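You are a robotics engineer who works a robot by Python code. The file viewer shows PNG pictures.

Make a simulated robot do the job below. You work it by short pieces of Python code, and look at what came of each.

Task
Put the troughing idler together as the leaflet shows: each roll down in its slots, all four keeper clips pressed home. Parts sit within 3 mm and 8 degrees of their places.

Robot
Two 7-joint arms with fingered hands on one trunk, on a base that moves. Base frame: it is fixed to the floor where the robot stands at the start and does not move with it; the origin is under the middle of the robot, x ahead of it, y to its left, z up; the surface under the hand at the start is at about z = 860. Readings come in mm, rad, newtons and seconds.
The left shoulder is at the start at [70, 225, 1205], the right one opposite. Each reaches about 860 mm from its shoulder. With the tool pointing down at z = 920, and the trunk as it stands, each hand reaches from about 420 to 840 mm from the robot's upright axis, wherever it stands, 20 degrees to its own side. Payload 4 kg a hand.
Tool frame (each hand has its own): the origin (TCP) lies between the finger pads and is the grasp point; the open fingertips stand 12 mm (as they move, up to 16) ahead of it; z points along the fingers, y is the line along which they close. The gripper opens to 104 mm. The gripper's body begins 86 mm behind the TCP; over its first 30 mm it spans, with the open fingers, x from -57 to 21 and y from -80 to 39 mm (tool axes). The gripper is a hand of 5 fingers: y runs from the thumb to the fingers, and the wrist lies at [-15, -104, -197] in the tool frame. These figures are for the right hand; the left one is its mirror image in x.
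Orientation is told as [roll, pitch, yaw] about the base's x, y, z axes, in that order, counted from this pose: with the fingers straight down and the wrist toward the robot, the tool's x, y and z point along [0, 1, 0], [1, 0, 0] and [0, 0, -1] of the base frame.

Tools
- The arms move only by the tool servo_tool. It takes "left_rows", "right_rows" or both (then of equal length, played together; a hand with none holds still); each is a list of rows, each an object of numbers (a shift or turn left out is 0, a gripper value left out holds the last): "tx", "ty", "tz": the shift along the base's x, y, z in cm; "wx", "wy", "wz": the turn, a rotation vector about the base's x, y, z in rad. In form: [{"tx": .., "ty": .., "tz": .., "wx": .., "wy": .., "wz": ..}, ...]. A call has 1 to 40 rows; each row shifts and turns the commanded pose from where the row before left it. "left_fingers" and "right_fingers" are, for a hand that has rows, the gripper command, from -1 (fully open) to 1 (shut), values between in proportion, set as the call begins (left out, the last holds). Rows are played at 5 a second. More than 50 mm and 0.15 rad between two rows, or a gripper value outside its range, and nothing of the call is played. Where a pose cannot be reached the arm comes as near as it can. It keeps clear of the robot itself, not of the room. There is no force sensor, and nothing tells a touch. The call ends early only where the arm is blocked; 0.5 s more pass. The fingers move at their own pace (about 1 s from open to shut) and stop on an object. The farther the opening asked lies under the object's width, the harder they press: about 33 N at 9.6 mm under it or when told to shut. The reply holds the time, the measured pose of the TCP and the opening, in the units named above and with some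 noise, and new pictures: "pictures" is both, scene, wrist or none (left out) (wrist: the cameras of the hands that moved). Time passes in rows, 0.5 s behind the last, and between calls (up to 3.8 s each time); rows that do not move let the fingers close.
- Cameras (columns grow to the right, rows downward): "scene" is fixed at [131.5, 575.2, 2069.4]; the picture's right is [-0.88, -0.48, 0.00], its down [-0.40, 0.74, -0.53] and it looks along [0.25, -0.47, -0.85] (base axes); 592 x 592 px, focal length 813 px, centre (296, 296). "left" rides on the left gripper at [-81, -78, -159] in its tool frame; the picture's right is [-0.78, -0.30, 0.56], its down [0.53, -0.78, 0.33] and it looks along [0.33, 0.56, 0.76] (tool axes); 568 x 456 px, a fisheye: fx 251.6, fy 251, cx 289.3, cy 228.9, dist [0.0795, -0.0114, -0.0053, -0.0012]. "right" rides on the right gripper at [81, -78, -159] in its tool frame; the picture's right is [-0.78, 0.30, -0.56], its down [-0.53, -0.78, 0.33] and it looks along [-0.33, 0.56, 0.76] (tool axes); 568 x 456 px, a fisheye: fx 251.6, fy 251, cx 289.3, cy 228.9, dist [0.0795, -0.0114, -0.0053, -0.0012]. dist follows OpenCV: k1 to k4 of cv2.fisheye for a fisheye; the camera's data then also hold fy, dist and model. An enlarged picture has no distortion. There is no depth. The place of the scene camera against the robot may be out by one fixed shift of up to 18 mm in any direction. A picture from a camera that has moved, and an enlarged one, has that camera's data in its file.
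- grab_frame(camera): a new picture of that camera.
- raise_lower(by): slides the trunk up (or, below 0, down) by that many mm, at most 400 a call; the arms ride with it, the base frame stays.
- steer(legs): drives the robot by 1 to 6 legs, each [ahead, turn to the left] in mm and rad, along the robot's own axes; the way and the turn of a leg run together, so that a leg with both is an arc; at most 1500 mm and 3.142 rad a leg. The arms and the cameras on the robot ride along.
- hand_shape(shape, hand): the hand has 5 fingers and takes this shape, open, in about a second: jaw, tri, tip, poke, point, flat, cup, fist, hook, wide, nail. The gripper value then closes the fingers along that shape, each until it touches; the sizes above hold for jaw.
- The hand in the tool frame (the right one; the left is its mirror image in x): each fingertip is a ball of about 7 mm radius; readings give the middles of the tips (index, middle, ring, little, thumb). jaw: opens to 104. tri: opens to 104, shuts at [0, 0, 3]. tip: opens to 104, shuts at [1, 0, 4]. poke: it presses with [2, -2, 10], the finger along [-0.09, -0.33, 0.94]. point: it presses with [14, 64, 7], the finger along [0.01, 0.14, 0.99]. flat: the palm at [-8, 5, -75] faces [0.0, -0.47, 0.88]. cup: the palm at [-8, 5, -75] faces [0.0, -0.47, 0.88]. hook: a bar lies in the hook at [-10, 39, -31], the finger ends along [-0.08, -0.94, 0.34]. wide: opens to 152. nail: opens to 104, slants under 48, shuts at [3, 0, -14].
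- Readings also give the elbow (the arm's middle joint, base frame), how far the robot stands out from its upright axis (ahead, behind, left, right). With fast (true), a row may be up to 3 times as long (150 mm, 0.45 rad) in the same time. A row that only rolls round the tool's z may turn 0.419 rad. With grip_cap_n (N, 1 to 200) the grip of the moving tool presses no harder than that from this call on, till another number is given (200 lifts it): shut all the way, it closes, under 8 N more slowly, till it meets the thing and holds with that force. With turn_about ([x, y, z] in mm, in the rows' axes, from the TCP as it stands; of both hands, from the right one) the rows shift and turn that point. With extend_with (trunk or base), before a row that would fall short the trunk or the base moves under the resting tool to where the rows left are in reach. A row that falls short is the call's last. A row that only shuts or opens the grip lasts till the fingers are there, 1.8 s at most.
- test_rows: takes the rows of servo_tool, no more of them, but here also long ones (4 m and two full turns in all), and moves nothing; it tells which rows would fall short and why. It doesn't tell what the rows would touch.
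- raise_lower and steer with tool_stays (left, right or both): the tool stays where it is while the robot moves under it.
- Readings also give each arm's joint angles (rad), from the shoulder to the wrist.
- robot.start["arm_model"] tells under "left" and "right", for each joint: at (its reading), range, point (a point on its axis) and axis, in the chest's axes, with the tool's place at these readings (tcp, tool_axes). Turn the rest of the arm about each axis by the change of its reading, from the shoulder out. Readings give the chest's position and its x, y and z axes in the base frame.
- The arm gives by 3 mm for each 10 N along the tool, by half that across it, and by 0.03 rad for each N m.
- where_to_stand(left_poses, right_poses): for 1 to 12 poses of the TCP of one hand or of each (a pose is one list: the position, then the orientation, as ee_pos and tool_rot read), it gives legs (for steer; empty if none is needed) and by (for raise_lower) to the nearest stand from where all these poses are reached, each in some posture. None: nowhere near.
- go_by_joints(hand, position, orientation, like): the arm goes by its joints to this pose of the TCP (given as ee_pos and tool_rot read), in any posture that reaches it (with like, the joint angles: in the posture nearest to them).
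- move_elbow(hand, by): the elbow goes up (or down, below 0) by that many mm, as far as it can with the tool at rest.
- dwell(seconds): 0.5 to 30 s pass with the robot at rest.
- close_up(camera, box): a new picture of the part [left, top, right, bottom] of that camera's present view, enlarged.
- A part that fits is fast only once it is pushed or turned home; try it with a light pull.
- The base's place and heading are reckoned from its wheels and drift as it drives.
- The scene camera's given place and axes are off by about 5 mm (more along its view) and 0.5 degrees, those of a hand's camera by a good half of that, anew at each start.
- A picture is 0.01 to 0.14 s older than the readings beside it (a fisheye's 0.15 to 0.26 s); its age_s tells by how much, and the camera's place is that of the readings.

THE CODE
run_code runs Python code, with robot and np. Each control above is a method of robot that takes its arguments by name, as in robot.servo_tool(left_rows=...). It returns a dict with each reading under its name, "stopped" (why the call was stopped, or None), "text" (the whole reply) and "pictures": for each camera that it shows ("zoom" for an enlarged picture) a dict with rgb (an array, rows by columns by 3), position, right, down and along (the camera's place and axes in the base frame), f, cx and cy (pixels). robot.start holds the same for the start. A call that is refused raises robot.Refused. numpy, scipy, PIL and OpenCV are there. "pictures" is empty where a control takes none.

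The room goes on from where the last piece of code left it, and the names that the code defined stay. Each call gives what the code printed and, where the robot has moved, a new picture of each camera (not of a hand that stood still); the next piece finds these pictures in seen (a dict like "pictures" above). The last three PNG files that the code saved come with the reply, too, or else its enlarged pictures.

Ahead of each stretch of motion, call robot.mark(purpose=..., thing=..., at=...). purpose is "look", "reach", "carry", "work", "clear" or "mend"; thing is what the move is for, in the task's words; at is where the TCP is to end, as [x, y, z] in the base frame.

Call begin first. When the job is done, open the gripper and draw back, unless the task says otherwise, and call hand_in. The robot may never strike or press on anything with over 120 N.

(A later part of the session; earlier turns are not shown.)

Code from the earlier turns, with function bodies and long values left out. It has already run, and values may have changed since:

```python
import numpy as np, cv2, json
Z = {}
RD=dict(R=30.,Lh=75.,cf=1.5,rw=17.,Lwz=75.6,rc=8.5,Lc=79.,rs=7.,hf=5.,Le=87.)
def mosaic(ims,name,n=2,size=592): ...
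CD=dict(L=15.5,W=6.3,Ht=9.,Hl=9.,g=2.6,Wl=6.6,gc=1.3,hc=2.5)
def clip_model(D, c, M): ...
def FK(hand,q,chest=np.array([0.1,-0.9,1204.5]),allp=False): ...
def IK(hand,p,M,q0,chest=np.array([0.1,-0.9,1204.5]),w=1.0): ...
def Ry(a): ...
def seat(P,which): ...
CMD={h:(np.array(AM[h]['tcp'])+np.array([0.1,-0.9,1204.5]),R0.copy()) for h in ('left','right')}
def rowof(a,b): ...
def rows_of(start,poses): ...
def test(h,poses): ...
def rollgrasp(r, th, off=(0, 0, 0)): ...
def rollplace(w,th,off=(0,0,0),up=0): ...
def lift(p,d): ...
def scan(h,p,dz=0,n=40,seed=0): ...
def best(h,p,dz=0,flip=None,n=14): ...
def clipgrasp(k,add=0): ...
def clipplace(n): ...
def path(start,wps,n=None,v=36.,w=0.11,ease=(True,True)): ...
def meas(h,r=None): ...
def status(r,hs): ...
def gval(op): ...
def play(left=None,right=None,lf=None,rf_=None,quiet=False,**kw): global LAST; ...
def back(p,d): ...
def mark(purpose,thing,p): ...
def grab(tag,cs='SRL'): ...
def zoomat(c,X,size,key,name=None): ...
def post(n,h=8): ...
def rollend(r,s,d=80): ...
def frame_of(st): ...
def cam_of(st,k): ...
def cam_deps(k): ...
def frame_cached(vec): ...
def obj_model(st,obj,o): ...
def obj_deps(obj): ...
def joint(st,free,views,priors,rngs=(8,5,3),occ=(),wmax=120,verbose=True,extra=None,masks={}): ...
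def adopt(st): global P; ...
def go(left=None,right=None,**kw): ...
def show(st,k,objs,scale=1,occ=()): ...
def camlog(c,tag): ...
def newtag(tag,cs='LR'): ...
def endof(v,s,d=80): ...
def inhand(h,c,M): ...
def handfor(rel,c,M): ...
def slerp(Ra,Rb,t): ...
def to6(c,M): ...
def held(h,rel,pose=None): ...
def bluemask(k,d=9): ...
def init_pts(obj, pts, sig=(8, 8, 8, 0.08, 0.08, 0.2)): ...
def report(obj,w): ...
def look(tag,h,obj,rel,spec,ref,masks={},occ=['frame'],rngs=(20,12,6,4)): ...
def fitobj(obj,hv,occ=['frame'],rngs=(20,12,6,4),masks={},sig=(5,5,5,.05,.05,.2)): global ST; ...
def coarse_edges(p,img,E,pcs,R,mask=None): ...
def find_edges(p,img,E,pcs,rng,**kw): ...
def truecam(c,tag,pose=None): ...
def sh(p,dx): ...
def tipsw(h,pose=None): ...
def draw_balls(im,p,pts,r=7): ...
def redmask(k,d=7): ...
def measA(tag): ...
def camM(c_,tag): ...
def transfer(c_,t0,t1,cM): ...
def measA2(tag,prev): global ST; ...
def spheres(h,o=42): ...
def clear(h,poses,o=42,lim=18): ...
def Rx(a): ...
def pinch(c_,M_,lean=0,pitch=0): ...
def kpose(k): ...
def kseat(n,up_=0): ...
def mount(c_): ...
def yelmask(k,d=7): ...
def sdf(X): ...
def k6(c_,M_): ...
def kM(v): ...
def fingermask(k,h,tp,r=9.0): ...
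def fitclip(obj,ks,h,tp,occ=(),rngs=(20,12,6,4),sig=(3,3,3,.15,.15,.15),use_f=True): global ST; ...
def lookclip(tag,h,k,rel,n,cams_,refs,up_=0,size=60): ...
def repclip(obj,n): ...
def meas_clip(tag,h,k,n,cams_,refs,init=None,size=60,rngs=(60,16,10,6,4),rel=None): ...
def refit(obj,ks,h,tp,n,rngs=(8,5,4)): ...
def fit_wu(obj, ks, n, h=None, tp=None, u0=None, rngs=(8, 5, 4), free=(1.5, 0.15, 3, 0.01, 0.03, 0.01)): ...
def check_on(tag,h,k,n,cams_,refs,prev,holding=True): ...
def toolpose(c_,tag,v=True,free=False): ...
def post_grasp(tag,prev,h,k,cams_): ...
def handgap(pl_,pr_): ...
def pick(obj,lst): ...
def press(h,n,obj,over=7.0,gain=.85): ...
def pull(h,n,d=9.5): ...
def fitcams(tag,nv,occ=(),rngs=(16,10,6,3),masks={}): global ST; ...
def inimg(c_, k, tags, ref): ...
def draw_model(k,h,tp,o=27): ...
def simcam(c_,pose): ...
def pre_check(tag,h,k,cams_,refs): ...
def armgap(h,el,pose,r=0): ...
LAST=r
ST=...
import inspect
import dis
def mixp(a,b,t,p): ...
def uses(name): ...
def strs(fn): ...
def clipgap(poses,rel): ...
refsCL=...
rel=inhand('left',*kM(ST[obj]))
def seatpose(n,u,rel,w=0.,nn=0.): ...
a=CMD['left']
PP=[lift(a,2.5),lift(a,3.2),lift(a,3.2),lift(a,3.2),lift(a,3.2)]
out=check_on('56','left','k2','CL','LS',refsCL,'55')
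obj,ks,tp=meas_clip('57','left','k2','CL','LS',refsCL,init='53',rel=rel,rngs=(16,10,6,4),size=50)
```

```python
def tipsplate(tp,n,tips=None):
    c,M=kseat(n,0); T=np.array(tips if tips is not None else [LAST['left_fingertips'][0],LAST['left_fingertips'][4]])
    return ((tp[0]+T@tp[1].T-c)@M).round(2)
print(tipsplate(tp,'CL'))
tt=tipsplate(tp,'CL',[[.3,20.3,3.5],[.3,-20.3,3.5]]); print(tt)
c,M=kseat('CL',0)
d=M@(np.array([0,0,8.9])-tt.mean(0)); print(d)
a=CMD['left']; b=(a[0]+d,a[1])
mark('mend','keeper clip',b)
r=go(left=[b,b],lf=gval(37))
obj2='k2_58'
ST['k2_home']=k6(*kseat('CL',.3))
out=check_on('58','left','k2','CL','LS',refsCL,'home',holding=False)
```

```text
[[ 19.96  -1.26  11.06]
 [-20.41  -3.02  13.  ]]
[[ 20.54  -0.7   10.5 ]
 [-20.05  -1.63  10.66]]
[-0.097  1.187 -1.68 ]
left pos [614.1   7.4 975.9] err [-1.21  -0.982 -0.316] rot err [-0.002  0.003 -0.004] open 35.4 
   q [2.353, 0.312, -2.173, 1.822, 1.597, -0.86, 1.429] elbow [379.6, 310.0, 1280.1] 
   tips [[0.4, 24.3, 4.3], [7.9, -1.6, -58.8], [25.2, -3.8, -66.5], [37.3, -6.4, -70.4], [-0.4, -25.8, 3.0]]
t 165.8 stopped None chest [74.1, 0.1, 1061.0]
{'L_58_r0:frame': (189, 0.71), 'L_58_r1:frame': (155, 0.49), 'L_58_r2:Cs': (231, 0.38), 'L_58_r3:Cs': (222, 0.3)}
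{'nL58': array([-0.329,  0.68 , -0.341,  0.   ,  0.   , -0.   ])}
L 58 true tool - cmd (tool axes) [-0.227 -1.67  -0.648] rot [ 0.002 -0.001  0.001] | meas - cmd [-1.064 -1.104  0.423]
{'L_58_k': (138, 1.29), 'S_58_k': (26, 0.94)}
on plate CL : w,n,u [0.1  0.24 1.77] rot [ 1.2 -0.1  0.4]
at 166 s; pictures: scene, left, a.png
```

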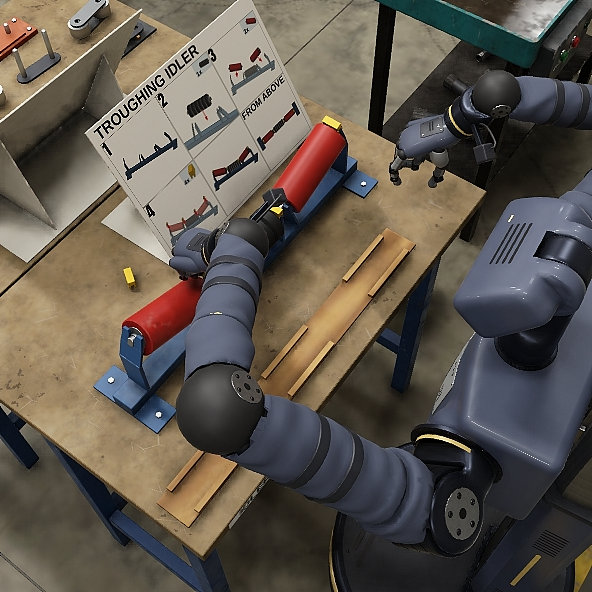

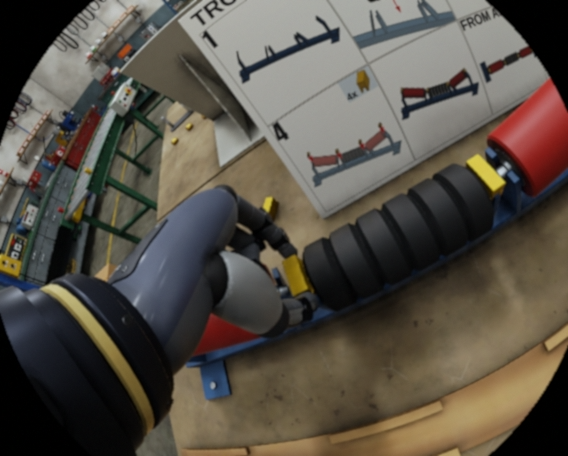

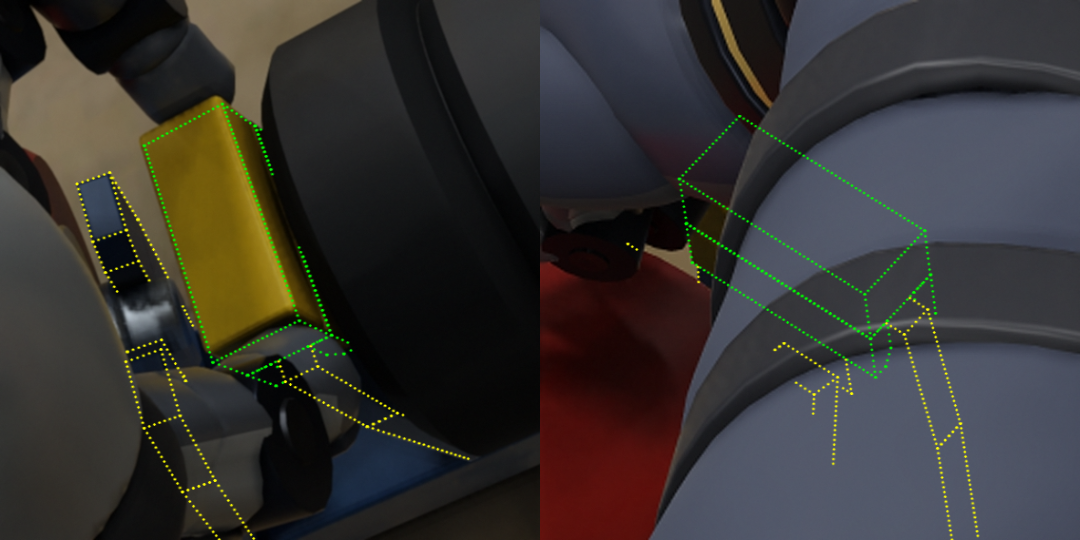

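```python
ST['k2_g']=k6(kseat('CL',2.8)[0]+kseat('CL',0)[1][:,0]*0.8,kseat('CL',0)[1])
out=check_on('59','left','k2','CL','LS',refsCL,'g',holding=False)
print(LAST['time'])
```

```text
{'L_59_r0:frame': (186, 0.67), 'L_59_r1:frame': (155, 0.47), 'L_59_r2:Cs': (233, 0.38), 'L_59_r3:Cs': (222, 0.29)}
{'nL59': array([-0.323,  0.707, -0.345,  0.   ,  0.   , -0.   ])}
L 59 true tool - cmd (tool axes) [-0.226 -1.682 -0.642] rot [ 0.002 -0.001  0.001] | meas - cmd [-1.064 -1.104  0.423]
{'L_59_k': (201, 0.8), 'S_59_k': (22, 1.15)}
on plate CL : w,n,u [1.46 0.22 2.26] rot [-0.2  0.2  0.8]
165.8
at 166 s; pictures: a.png
```

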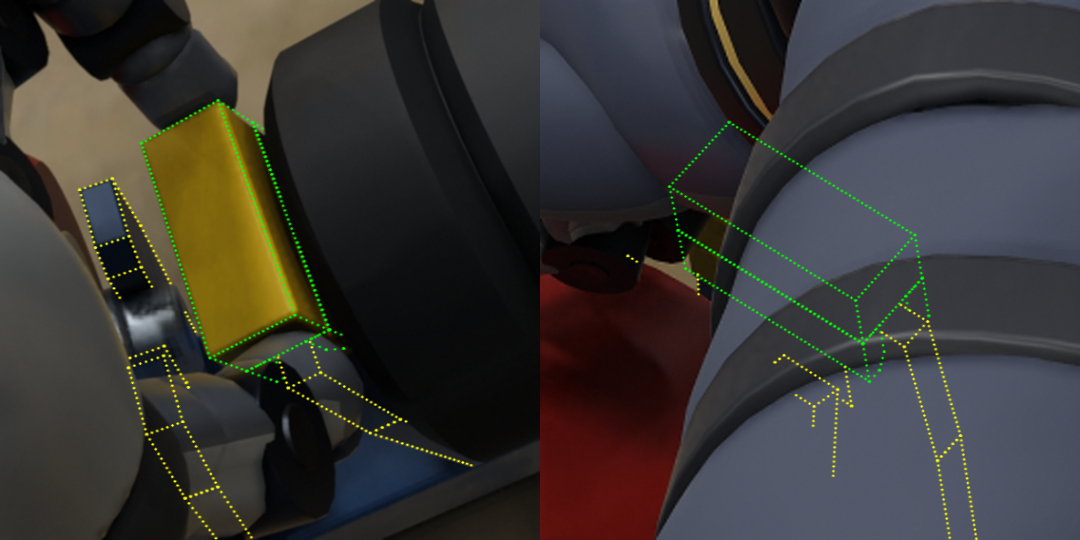

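```python
tp=toolpose('L','59'); print(tp)
tt=tipsplate(tp,'CL',[[.3,20.3,3.5],[.3,-20.3,3.5]]); print(tt)
c,M=kseat('CL',0)
d=M@(np.array([0.2,0,2.3+8.2])-tt.mean(0)); print(d)
a=CMD['left']; b=(a[0]+d,a[1])
mark('mend','keeper clip',b)
r=go(left=[b,b,b,b,b],lf=1.0,grip_cap_n=30)
ST['k2_g']=k6(*kseat('CL',2.3))
out=check_on('60','left','k2','CL','LS',refsCL,'g',holding=True)
tp=toolpose('L','60'); print(tipsplate(tp,'CL'))
```

```text
L 59 true tool - cmd (tool axes) [-0.226 -1.682 -0.642] rot [ 0.002 -0.001  0.001] | meas - cmd [-1.064 -1.104  0.423]
(array([613.622,   8.39 , 976.881]), array([[ 0.102,  0.995, -0.015],
       [ 0.99 , -0.103, -0.096],
       [-0.097, -0.005, -0.995]]))
[[ 20.08  -0.26   9.64]
 [-20.51  -1.18   9.83]]
[0.502 0.662 0.765]
left pos [615.2   8.7 977.1] err [-0.612 -0.344  0.119] rot err [-0.002  0.003 -0.004] open 20.8 
   q [2.353, 0.316, -2.173, 1.822, 1.599, -0.862, 1.424] elbow [378.5, 311.2, 1278.5] 
   tips [[-1.9, 18.9, 5.0], [7.3, -3.9, -54.6], [25.3, -5.7, -62.7], [36.1, -8.2, -67.8], [0.5, -20.8, 3.2]]
t 167.3 stopped None chest [72.9, -0.4, 1061.5]
{'L_60_r0:frame': (184, 0.64), 'L_60_r1:frame': (154, 0.49), 'L_60_r2:Cs': (233, 0.47), 'L_60_r3:Cs': (222, 0.34)}
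{'nL60': array([-1.584,  0.146,  0.046, -0.   , -0.   , -0.002])}
L 60 true tool - cmd (tool axes) [ 0.328 -1.089 -0.688] rot [ 0.003 -0.001  0.   ] | meas - cmd [-0.414 -0.575 -0.078]
{'L_60_k': (131, 0.62), 'S_60_k': (19, 0.73)}
on plate CL : w,n,u [0.69 0.2  2.59] rot [-1.3  0.9  0.4]
L 60 true tool - cmd (tool axes) [ 0.328 -1.089 -0.688] rot [ 0.003 -0.001  0.   ] | meas - cmd [-0.414 -0.575 -0.078]
[[ 19.72  -1.32   9.11]
 [-20.02   0.31  10.89]]
at 167 s; pictures: scene, left, a.png
```

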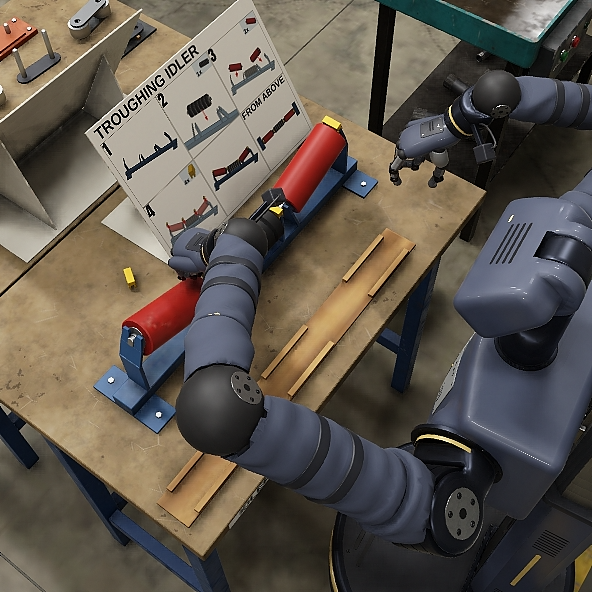

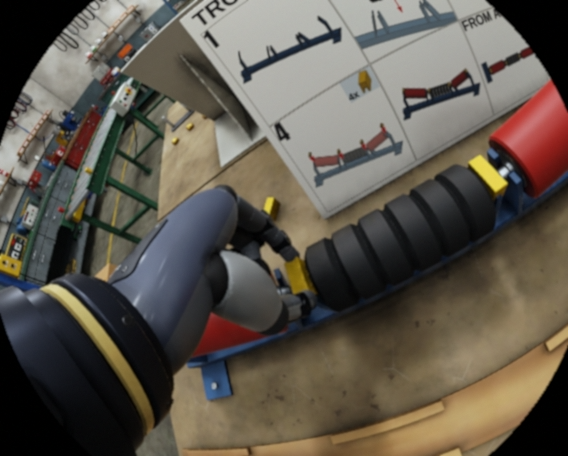

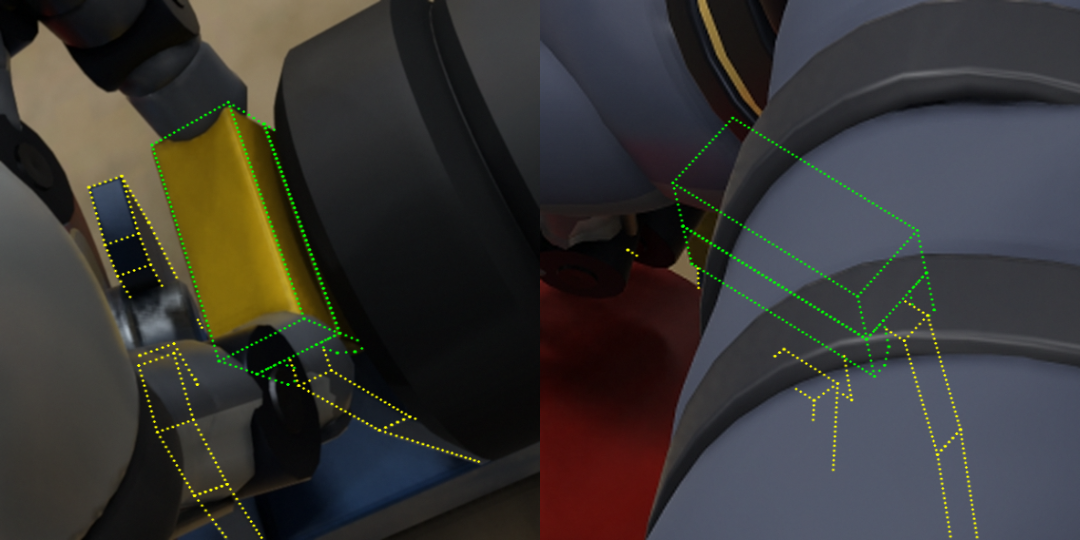

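```python
a=CMD['left']; neutral=a
PP=[lift(a,-z) for z in (3,7,11,13.5,13.5,13.5,13.5)]
mark('work','keeper clip',lift(a,-2.3))
r=go(left=PP)
out=check_on('61','left','k2','CL','LS',refsCL,'home',holding=True)
tp=toolpose('L','61'); print(tipsplate(tp,'CL'))
```

```text
left pos [615.5   7.9 973.6] err [-0.312 -1.144 10.119] rot err [-0.008 -0.006 -0.003] open 21.6 
   q [2.342, 0.316, -2.176, 1.827, 1.571, -0.853, 1.447] elbow [382.9, 309.2, 1276.6] 
   tips [[-1.3, 18.0, 3.7], [8.7, -3.0, -57.7], [25.1, -4.9, -64.5], [37.4, -6.0, -69.8], [0.0, -21.9, 3.1]]
t 168.8 stopped None chest [71.8, -0.5, 1061.3]
{'L_61_r0:frame': (172, 0.66), 'L_61_r1:frame': (157, 0.51), 'L_61_r2:Cs': (235, 0.43), 'L_61_r3:Cs': (223, 0.45)}
{'nL61': array([-0.728,  1.38 ,  0.724,  0.   , -0.001, -0.   ])}
L 61 true tool - cmd (tool axes) [-1.098 -1.222 -9.976] rot [-0.007 -0.005  0.002] | meas - cmd [-2.135 -0.221 -9.959]
{'L_61_k': (62, 0.82), 'S_61_k': (14, 0.33)}
on plate CL : w,n,u [-0.11  0.08  0.26] rot [ 0.7 -0.5  0.8]
L 61 true tool - cmd (tool axes) [-1.098 -1.222 -9.976] rot [-0.007 -0.005  0.002] | meas - cmd [-2.135 -0.221 -9.959]
[[ 18.75  -1.18   6.43]
 [-21.17  -0.73   6.7 ]]
at 169 s; pictures: scene, left, a.png
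```

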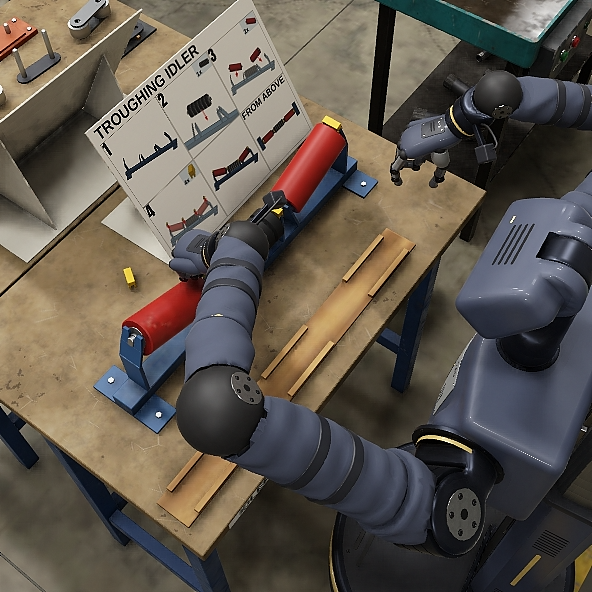

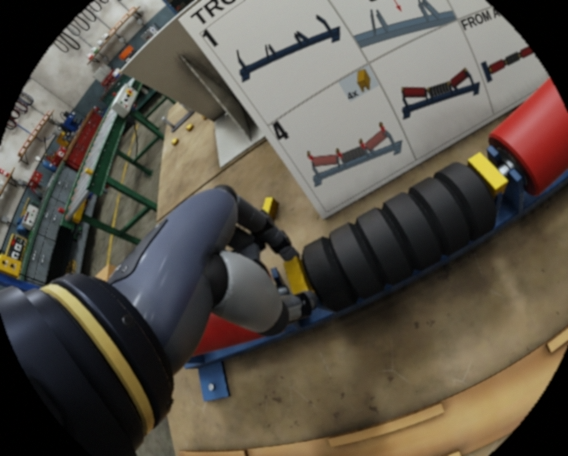

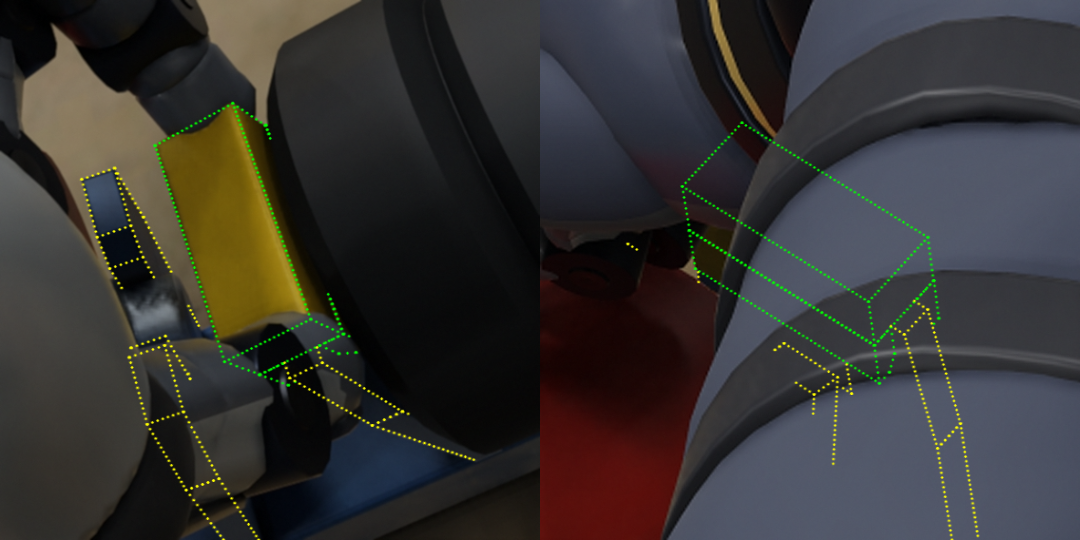

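```python
a=CMD['left']
PP=[lift(a,z) for z in (5,10,13.5,14,14,14,14)]
mark('work','keeper clip',PP[-1])
r=go(left=PP)
out=check_on('62','left','k2','CL','LS',refsCL,'home',holding=True)
tp=toolpose('L','62'); print(tipsplate(tp,'CL'))
```

```text
left pos [615.4   8.6 978.2] err [-0.412 -0.444  0.719] rot err [ 0.     0.002 -0.003] open 21.3 
   q [2.346, 0.319, -2.164, 1.819, 1.595, -0.871, 1.421] elbow [378.7, 310.6, 1274.8] 
   tips [[-1.3, 18.0, 3.7], [8.0, -2.4, -58.4], [24.8, -4.3, -66.5], [37.1, -5.3, -71.1], [-1.5, -21.6, 2.4]]
t 170.4 stopped None chest [73.0, -0.6, 1063.0]
{'L_62_r0:frame': (186, 0.67), 'L_62_r1:frame': (156, 0.53), 'L_62_r2:Cs': (234, 0.47), 'L_62_r3:Cs': (227, 0.55)}
{'nL62': array([-0.865,  1.002,  0.839, -0.   , -0.   , -0.002])}
L 62 true tool - cmd (tool axes) [ 0.259 -0.277  0.418] rot [ 0.    -0.001  0.001] | meas - cmd [-0.55  -0.367 -0.668]
{'L_62_k': (102, 1.15), 'S_62_k': (20, 0.84)}
on plate CL : w,n,u [0.67 0.04 2.27] rot [ 0.1 -1.   0.6]
L 62 true tool - cmd (tool axes) [ 0.259 -0.277  0.418] rot [ 0.    -0.001  0.001] | meas - cmd [-0.55  -0.367 -0.668]
[[ 19.63  -0.78   9.8 ]
 [-19.95  -1.77  11.23]]
at 170 s; pictures: scene, left, a.png
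```

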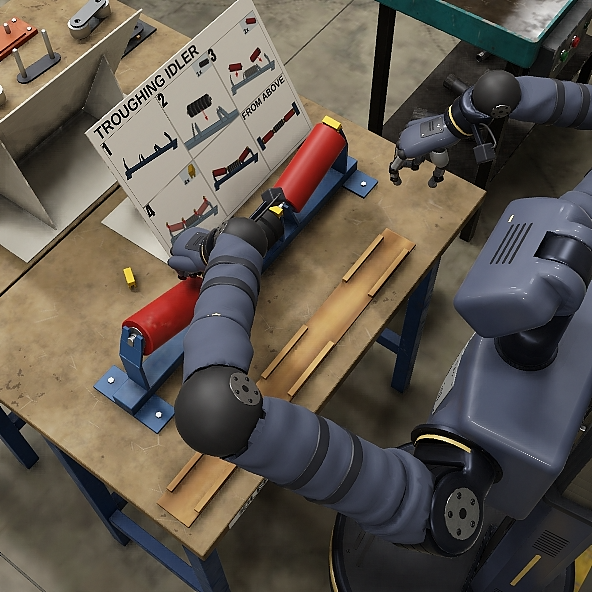

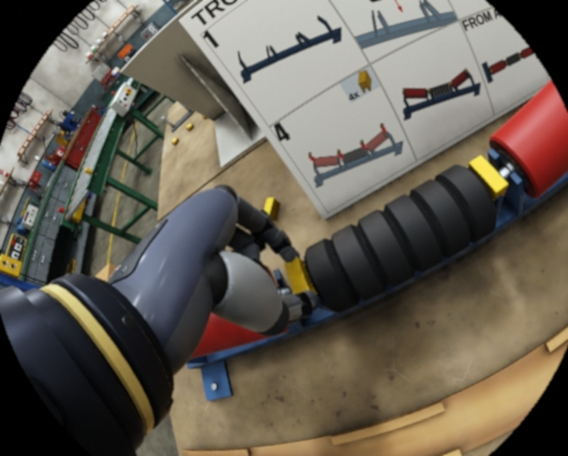

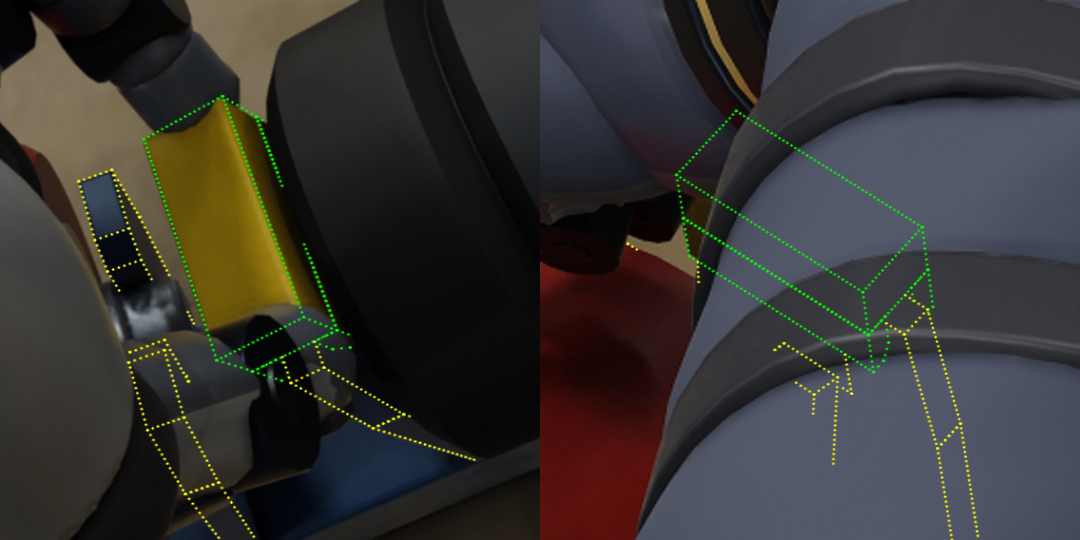

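```python
for tg,tips in [('53',[[0.4,20.5,3.4],[0.8,-19.7,1.3]]),('54',[[-2.9,19.7,4.5],[-1.1,-21.4,2.4]]),('55',[[-0.3,19.7,3.0],[0.3,-21.9,2.3]]),('61',[[-1.3,18,3.7],[0,-21.9,3.1]])]:
    print(tg,tipsplate(toolpose('L',tg),'CL',tips))
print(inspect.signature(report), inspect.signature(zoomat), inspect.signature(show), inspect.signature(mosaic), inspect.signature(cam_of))
print(ST['Cs'],RD)
from PIL import Image
def rect(key,X,size,px=500):
    # re-render the stored zoom about the world point X
    cam=cam_of(ST,key); return cam
print([k for k in Z if k.endswith('_k') and k.split('_')[1] in('54','59','61','62')])
ims=[]
for row in 'LS':
    r_=[]
    for tg in ('54','59','61','62'):
        im=Z[f'{row}_{tg}_k']['rgb'].astype(float)/255
        im=(im**0.55*255).astype(np.uint8)
        r_.append(np.array(Image.fromarray(im).resize((480,480),Image.LANCZOS)))
    ims.append(np.hstack(r_))
Image.fromarray(np.vstack(ims)).save('b.png')
```

```text
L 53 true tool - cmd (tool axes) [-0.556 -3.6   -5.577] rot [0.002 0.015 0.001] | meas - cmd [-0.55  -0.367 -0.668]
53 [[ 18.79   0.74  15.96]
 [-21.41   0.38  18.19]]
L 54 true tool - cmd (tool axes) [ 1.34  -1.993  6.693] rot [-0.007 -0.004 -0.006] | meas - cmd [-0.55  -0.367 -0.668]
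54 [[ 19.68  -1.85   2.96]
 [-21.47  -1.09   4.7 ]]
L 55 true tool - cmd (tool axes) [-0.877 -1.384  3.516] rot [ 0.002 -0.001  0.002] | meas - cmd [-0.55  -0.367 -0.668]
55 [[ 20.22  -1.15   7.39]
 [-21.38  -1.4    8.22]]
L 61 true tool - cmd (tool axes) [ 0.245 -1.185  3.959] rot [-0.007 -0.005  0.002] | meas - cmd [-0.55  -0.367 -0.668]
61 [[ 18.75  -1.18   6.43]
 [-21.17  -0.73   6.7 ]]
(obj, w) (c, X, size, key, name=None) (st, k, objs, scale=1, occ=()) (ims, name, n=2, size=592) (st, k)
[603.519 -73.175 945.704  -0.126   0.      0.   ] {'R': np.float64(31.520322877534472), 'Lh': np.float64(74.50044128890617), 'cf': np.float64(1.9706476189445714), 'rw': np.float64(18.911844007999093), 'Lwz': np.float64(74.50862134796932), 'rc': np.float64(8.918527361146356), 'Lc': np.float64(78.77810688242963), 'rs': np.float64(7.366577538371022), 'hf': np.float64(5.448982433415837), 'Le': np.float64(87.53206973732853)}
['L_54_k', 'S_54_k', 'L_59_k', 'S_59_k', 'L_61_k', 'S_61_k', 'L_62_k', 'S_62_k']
at 170 s; pictures: b.png
```

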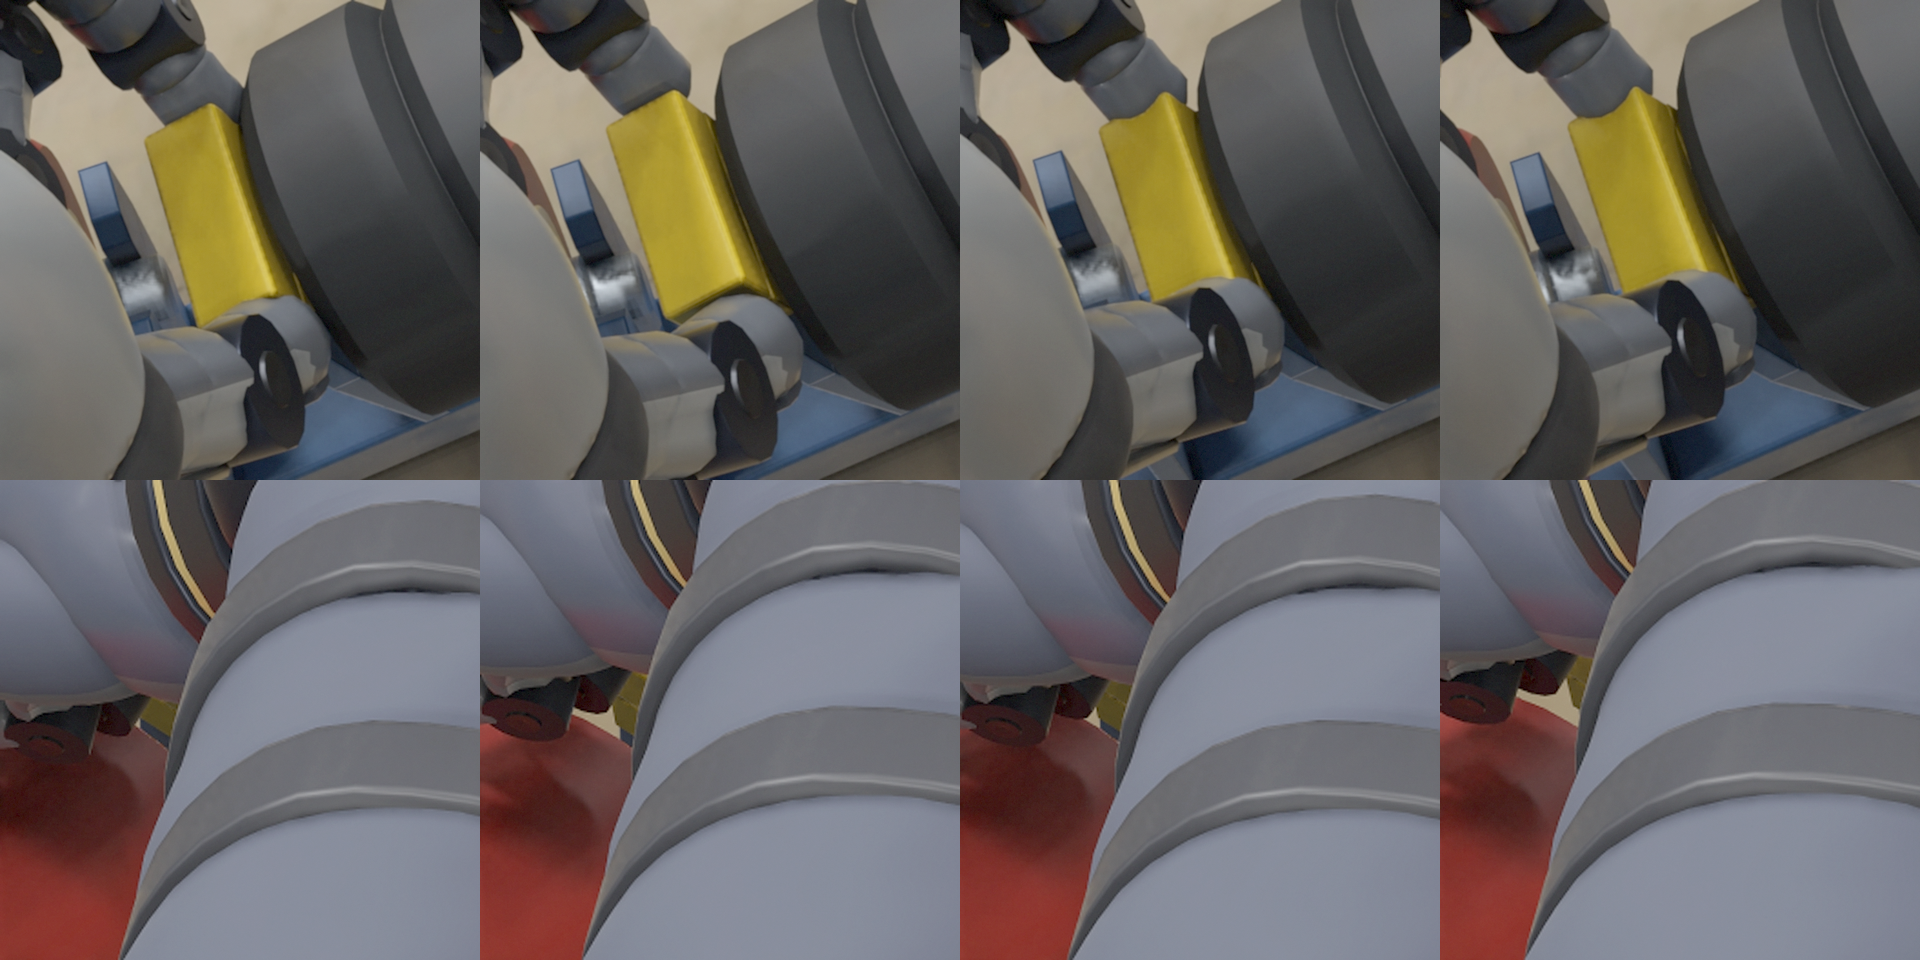

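```python
from PIL import ImageDraw
def prj(cam,X):
    d=np.atleast_2d(X)-cam['position']; z=d@cam['along']
    return np.stack([cam['cx']+cam['f']*(d@cam['right'])/z, cam['cy']+cam['f']*(d@cam['down'])/z],1)
c,M=kseat('CL',0)
ims=[]
for tg in ('53','54','55','56','59','60','61','62'):
    key=f'S_{tg}_k'; cam=cam_of(ST,key)
    im=(Z[key]['rgb'].astype(float)/255)**0.5*255
    ctr=prj(cam,c+M@np.array([12,6.25,-5]))[0]
    sc=cam['f']/np.linalg.norm(c-cam['position']); hw=11*sc
    box=(ctr[0]-hw,ctr[1]-hw,ctr[0]+hw,ctr[1]+hw)
    I=Image.fromarray(im.astype(np.uint8)).transform((480,480),Image.EXTENT,box,Image.BICUBIC); D=ImageDraw.Draw(I)
    def pp(X): q=prj(cam,c+np.array(X)@M.T); return [tuple(((x+.5-np.array(box[:2]))*480/(2*hw))) for x in q]
    for u,col in((0,(0,255,0)),(2.5,(255,0,255))):
        for seg in ([[15.5,6.25,-9.1+u],[0,6.25,-9.1+u]],[[15.5,6.25,-9.1+u],[15.5,6.25,10.3+u]],[[15.5,6.25,u],[0,6.25,u]]):
            A,B=pp(seg)
            for t in np.linspace(0,1,14): 
                x=np.array(A)*(1-t)+np.array(B)*t; D.ellipse([x[0]-1.2,x[1]-1.2,x[0]+1.2,x[1]+1.2],fill=col)
    D.text((5,5),tg,fill=(255,255,255))
    ims.append(np.array(I))
Image.fromarray(np.vstack([np.hstack(ims[:4]),np.hstack(ims[4:])])).save('b.png')
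```

```text
at 170 s; pictures: b.png
```

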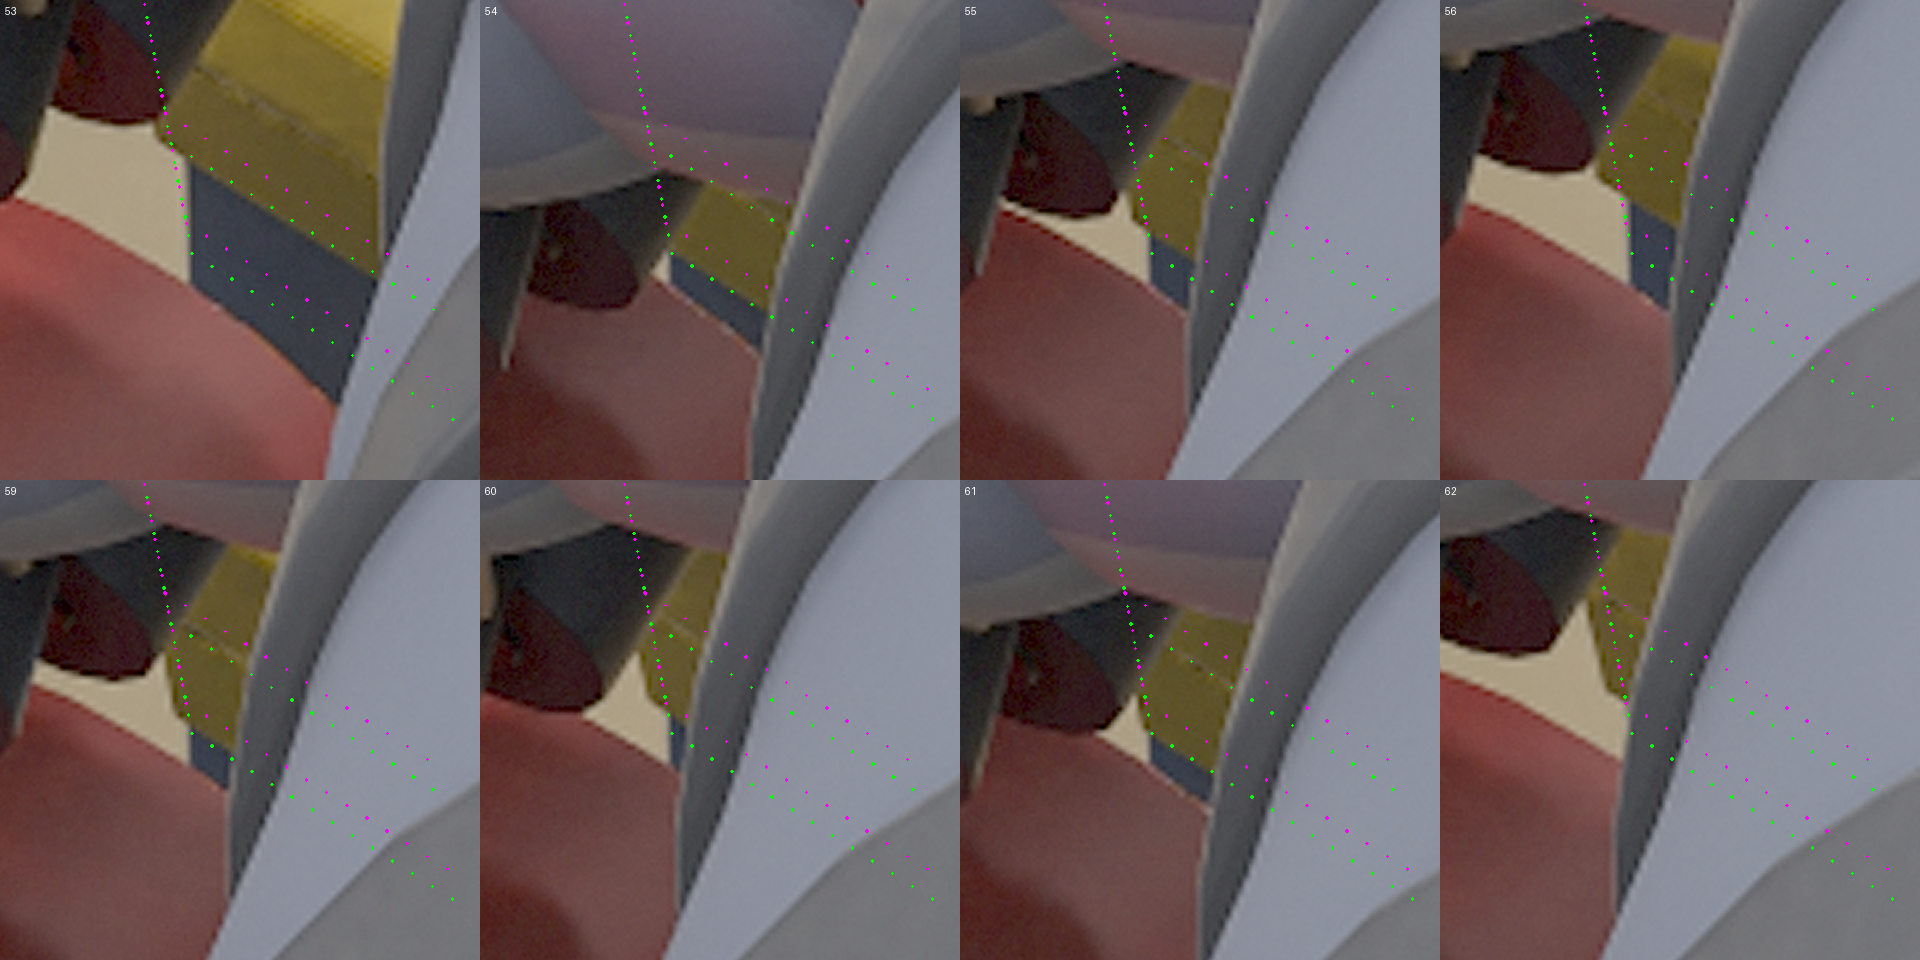

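```python
tp=toolpose('L','62')
tt=tipsplate(tp,'CL',[[0,0,4.]]); print(tt)
c,M=kseat('CL',0)
d=M@(np.array([0.3,0.2,22.0])-tt[0]); print(d)
a=CMD['left']; b=(a[0]+d,a[1])
mark('mend','keeper clip',b)
r=go(left=[lift(a,-1.5),lift(a,-1.5),lift(a,4),b,b],lf=gval(38),grip_cap_n=20)
ST['k2_g']=k6(kseat('CL',1.2)[0]+M[:,0]*0.8,M)
out=check_on('63','left','k2','CL','LS',refsCL,'g',holding=False)
tp=toolpose('L','63'); print(tipsplate(tp,'CL'))
```

```text
L 62 true tool - cmd (tool axes) [ 0.259 -0.277  0.418] rot [ 0.    -0.001  0.001] | meas - cmd [-0.55  -0.367 -0.668]
[[1.61 0.07 9.43]]
[-1.283  0.293 12.57 ]
left pos [614.6   9.3 989.8] err [ 0.071 -0.037 -0.251] rot err [ 0.     0.002 -0.002] open 38.4 
   q [2.374, 0.321, -2.159, 1.81, 1.637, -0.88, 1.391] elbow [372.5, 314.4, 1282.9] 
   tips [[-0.3, 25.9, 3.7], [9.2, -4.2, -48.0], [25.3, -6.9, -57.8], [35.8, -8.0, -64.5], [0.2, -27.1, 3.0]]
t 171.8 stopped None chest [73.0, -0.7, 1062.7]
{'L_63_r0:frame': (196, 0.73), 'L_63_r1:frame': (158, 0.51), 'L_63_r2:Cs': (223, 0.38), 'L_63_r3:Cs': (229, 0.56)}
{'nL63': array([-2.097,  0.247,  0.039, -0.   , -0.   , -0.001])}
L 63 true tool - cmd (tool axes) [ 0.456 -0.62  -1.225] rot [ 0.001 -0.001 -0.   ] | meas - cmd [-0.006  0.075  0.253]
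Traceback (most recent call last):
  File "code71", line 13, in fit_wu
    x=edge_fit(x,vs,prior=lambda x:(x-x0)/np.array(free)*1.5,rngs=rngs)
  File "code15", line 44, in edge_fit
    p,E,pcs,keep=v[1](x); ms.append(find_edges(p,prep(Z[v[0]]),E,pcs,rng,step=step,keep=keep,mask=v[2] if len(v)>2 else None))
                 ~~~~^^^
  File "code71", line 11, in f
    E,pcs=clip_model(CD,*pose(x)); return p,E,pcs+occ,None
          ~~~~~~~~~~^^^^^^^^^^^^^
  File "code17", line 6, in clip_model
    pcs=[box(-D['L'],D['L'],-D['W'],D['W'],0,D['Ht'])]
         ~~~^^^^^^^^^^^^^^^^^^^^^^^^^^^^^^^^^^^^^^^^^
TypeError: 'tuple' object is not callable
at 172 s; pictures: scene, left, 847_zoom.png, 848_zoom.png, 849_zoom.png
```

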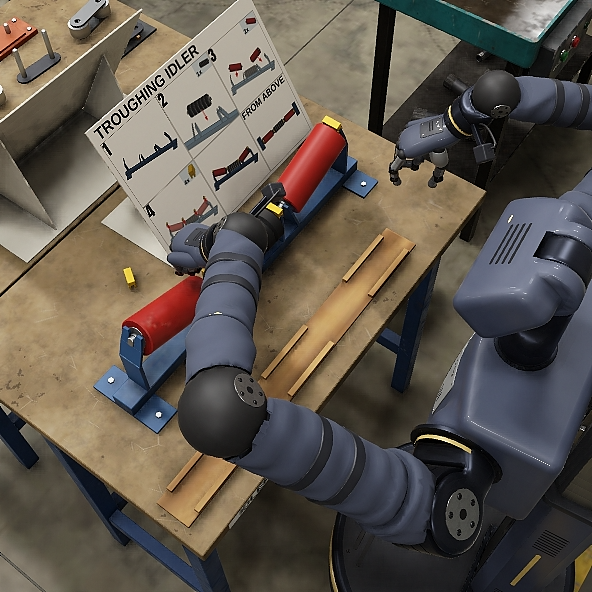

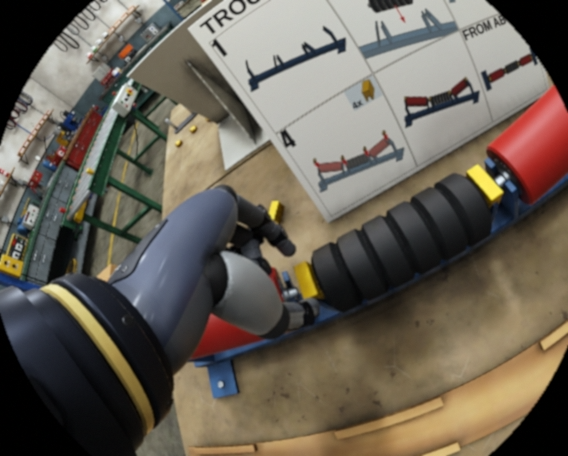

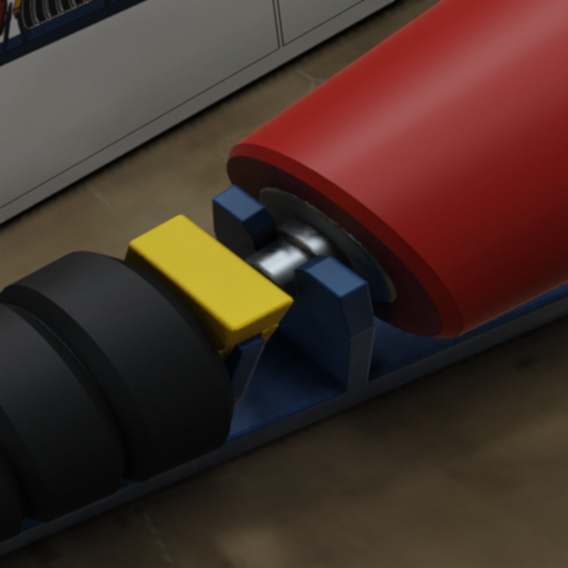

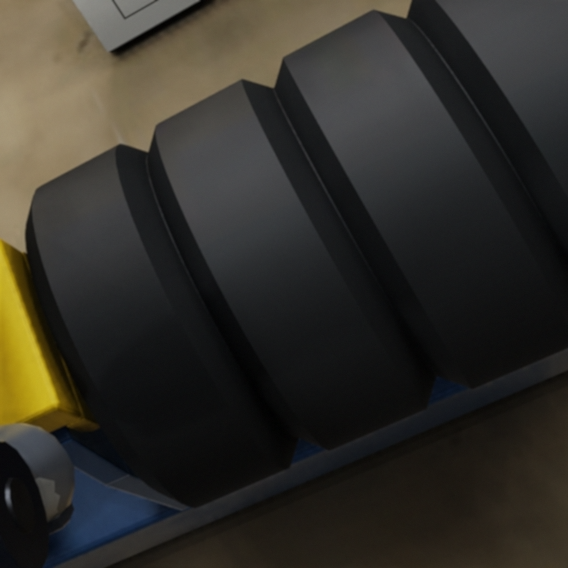

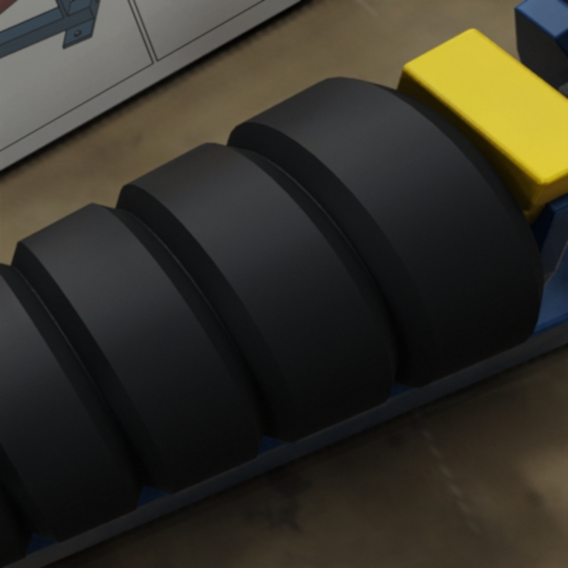

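```python
def gl_uses():
    out={}
    for k_,v_ in list(globals().items()):
        if inspect.isfunction(v_) and v_.__globals__ is globals():
            st_=[v_.__code__]
            while st_:
                c_=st_.pop()
                for ins in dis.get_instructions(c_):
                    if ins.opname=='LOAD_GLOBAL': out.setdefault(ins.argval,set()).add(k_)
                st_+=[x_ for x_ in c_.co_consts if inspect.iscode(x_)]
    return out
GU=gl_uses()
for nm in 'box D I im cam key ctr sc hw pp A B x t u col seg ims rect prj c M d b a r out tt row tg tips fn k v nm cands strs uses neutral io gc r_ f q at m mixp clipgap t1 t2 cM PP obj2 seatpose tipsplate hov rel wps'.split():
    if nm in GU: print(nm,GU[nm])
def short(fn):
    return ' '.join(f"{i.argrepr or i.opname}" for i in dis.get_instructions(fn) if i.opname not in('RESUME','CACHE'))
print(short(clip_model))
```

```text
box {'pp', 'clip_model'}
cam {'pp'}
hw {'pp'}
prj {'pp'}
c {'pp'}
M {'pp'}
box + NULL D 'L' BINARY_SUBSCR UNARY_NEGATIVE D 'L' BINARY_SUBSCR D 'W' BINARY_SUBSCR UNARY_NEGATIVE D 'W' BINARY_SUBSCR 0 D 'Ht' BINARY_SUBSCR CALL BUILD_LIST pcs (1, -1) GET_ITER to L6 s D 'g' BINARY_SUBSCR 0 BUILD_TUPLE D 'Wl' BINARY_SUBSCR 0 BUILD_TUPLE D 'Wl' BINARY_SUBSCR D 'Hl' BINARY_SUBSCR UNARY_NEGATIVE BUILD_TUPLE D 'g' BINARY_SUBSCR D 'gc' BINARY_SUBSCR + D 'Hl' BINARY_SUBSCR UNARY_NEGATIVE BUILD_TUPLE D 'g' BINARY_SUBSCR D 'Hl' BINARY_SUBSCR UNARY_NEGATIVE D 'hc' BINARY_SUBSCR + BUILD_TUPLE BUILD_LIST pr pcs append + NULL|self np array + NULL|self D 'L' BINARY_SUBSCR UNARY_NEGATIVE D 'L' BINARY_SUBSCR BUILD_TUPLE GET_ITER x y z SWAP BUILD_LIST SWAP GET_ITER to L5 x, pr GET_ITER GET_ITER to L4 UNPACK_SEQUENCE y, z x, s y * z BUILD_LIST LIST_APPEND to L3 END_FOR POP_TOP to L2 END_FOR POP_TOP SWAP z y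 x CALL CALL POP_TOP to L1 END_FOR POP_TOP np array + NULL|self pcs GET_ITER pc a b SWAP BUILD_LIST SWAP GET_ITER to L10 pc prism_edges + NULL len + NULL pc CALL 2 // CALL GET_ITER GET_ITER to L9 UNPACK_SEQUENCE a, b pc, a BINARY_SUBSCR pc, b BINARY_SUBSCR BUILD_TUPLE LIST_APPEND to L8 END_FOR POP_TOP to L7 END_FOR POP_TOP SWAP b a pc CALL E E, M T @ c + pcs GET_ITER q SWAP BUILD_LIST SWAP GET_ITER to L12 q, q M T @ c + LIST_APPEND to L11 END_FOR POP_TOP SWAP q BUILD_TUPLE RETURN_VALUE SWAP POP_TOP SWAP z y x RERAISE SWAP POP_TOP SWAP b a pc RERAISE SWAP POP_TOP SWAP q RERAISE
at 172 s; pictures: none, as the robot has not moved
```

```python
def box(x0,x1,y0,y1,z0,z1): return np.array([[x,y,z] for x in (x0,x1) for y,z in ((y0,z0),(y1,z0),(y1,z1),(y0,z1))],float)
print(CD)
out=check_on('64','left','k2','CL','LS',refsCL,'g',holding=False)
tp=toolpose('L','64'); print(tipsplate(tp,'CL'), tipsplate(tp,'CL',[[0,0,4.]]))
def scenecrop(tags,n='CL',ctrw=(12,6.25,-5),half=11,px=480,us=(0,2.5)):
    c,M=kseat(n,0); out=[]
    for tg in tags:
        key=f'S_{tg}_k'; cam=cam_of(ST,key)
        im=(Z[key]['rgb'].astype(float)/255)**0.5*255
        ctr=prj(cam,c+M@np.array(ctrw))[0]
        hw=half*cam['f']/np.linalg.norm(c-cam['position'])
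        bx=(ctr[0]-hw,ctr[1]-hw,ctr[0]+hw,ctr[1]+hw)
        I=Image.fromarray(im.astype(np.uint8)).transform((px,px),Image.EXTENT,bx,Image.BICUBIC); D=ImageDraw.Draw(I)
        for u,col in zip(us,((0,255,0),(255,0,255))):
            for seg in ([[15.5,6.25,-9.1+u],[-15.5,6.25,-9.1+u]],[[15.5,6.25,-9.1+u],[15.5,6.25,10.3+u]],[[15.5,6.25,u],[-15.5,6.25,u]],[[15.5,6.25,10.3+u],[-15.5,6.25,10.3+u]]):
                A,B=(prj(cam,c+np.array(seg)@M.T)+.5-np.array(bx[:2]))*px/(2*hw)
                for t in np.linspace(0,1,24):
                    x=A*(1-t)+B*t; D.ellipse([x[0]-1.2,x[1]-1.2,x[0]+1.2,x[1]+1.2],fill=col)
        D.text((5,5),tg,fill=(255,255,255)); out.append(np.array(I))
    Image.fromarray(np.hstack(out)).save('b.png')
scenecrop(['61','64'])
```

```text
{'L': np.float64(15.628332047767156), 'W': np.float64(6.2451661363229265), 'Ht': np.float64(10.300275803596268), 'Hl': np.float64(9.085037357132386), 'g': np.float64(2.7892270728392234), 'Wl': np.float64(6.335481411090494), 'gc': np.float64(1.4112052525796752), 'hc': np.float64(2.726811433467181)}
{'L_64_r0:frame': (190, 0.77), 'L_64_r1:frame': (156, 0.5), 'L_64_r2:Cs': (228, 0.37), 'L_64_r3:Cs': (229, 0.55)}
{'nL64': array([-2.094,  0.234,  0.034, -0.   , -0.   , -0.001])}
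L 64 true tool - cmd (tool axes) [ 0.453 -0.613 -1.236] rot [ 0.002 -0.001 -0.   ] | meas - cmd [-0.006  0.075  0.253]
{'L_64_k': (176, 0.71), 'S_64_k': (36, 0.82)}
on plate CL : w,n,u [-0.33  0.01  1.84] rot [0.7 0.8 0.4]
L 64 true tool - cmd (tool axes) [ 0.453 -0.613 -1.236] rot [ 0.002 -0.001 -0.   ] | meas - cmd [-0.006  0.075  0.253]
[[ 25.85   0.89  23.85]
 [-27.14   0.19  24.72]] [[-0.05  0.54 23.63]]
at 172 s; pictures: a.png, b.png
```

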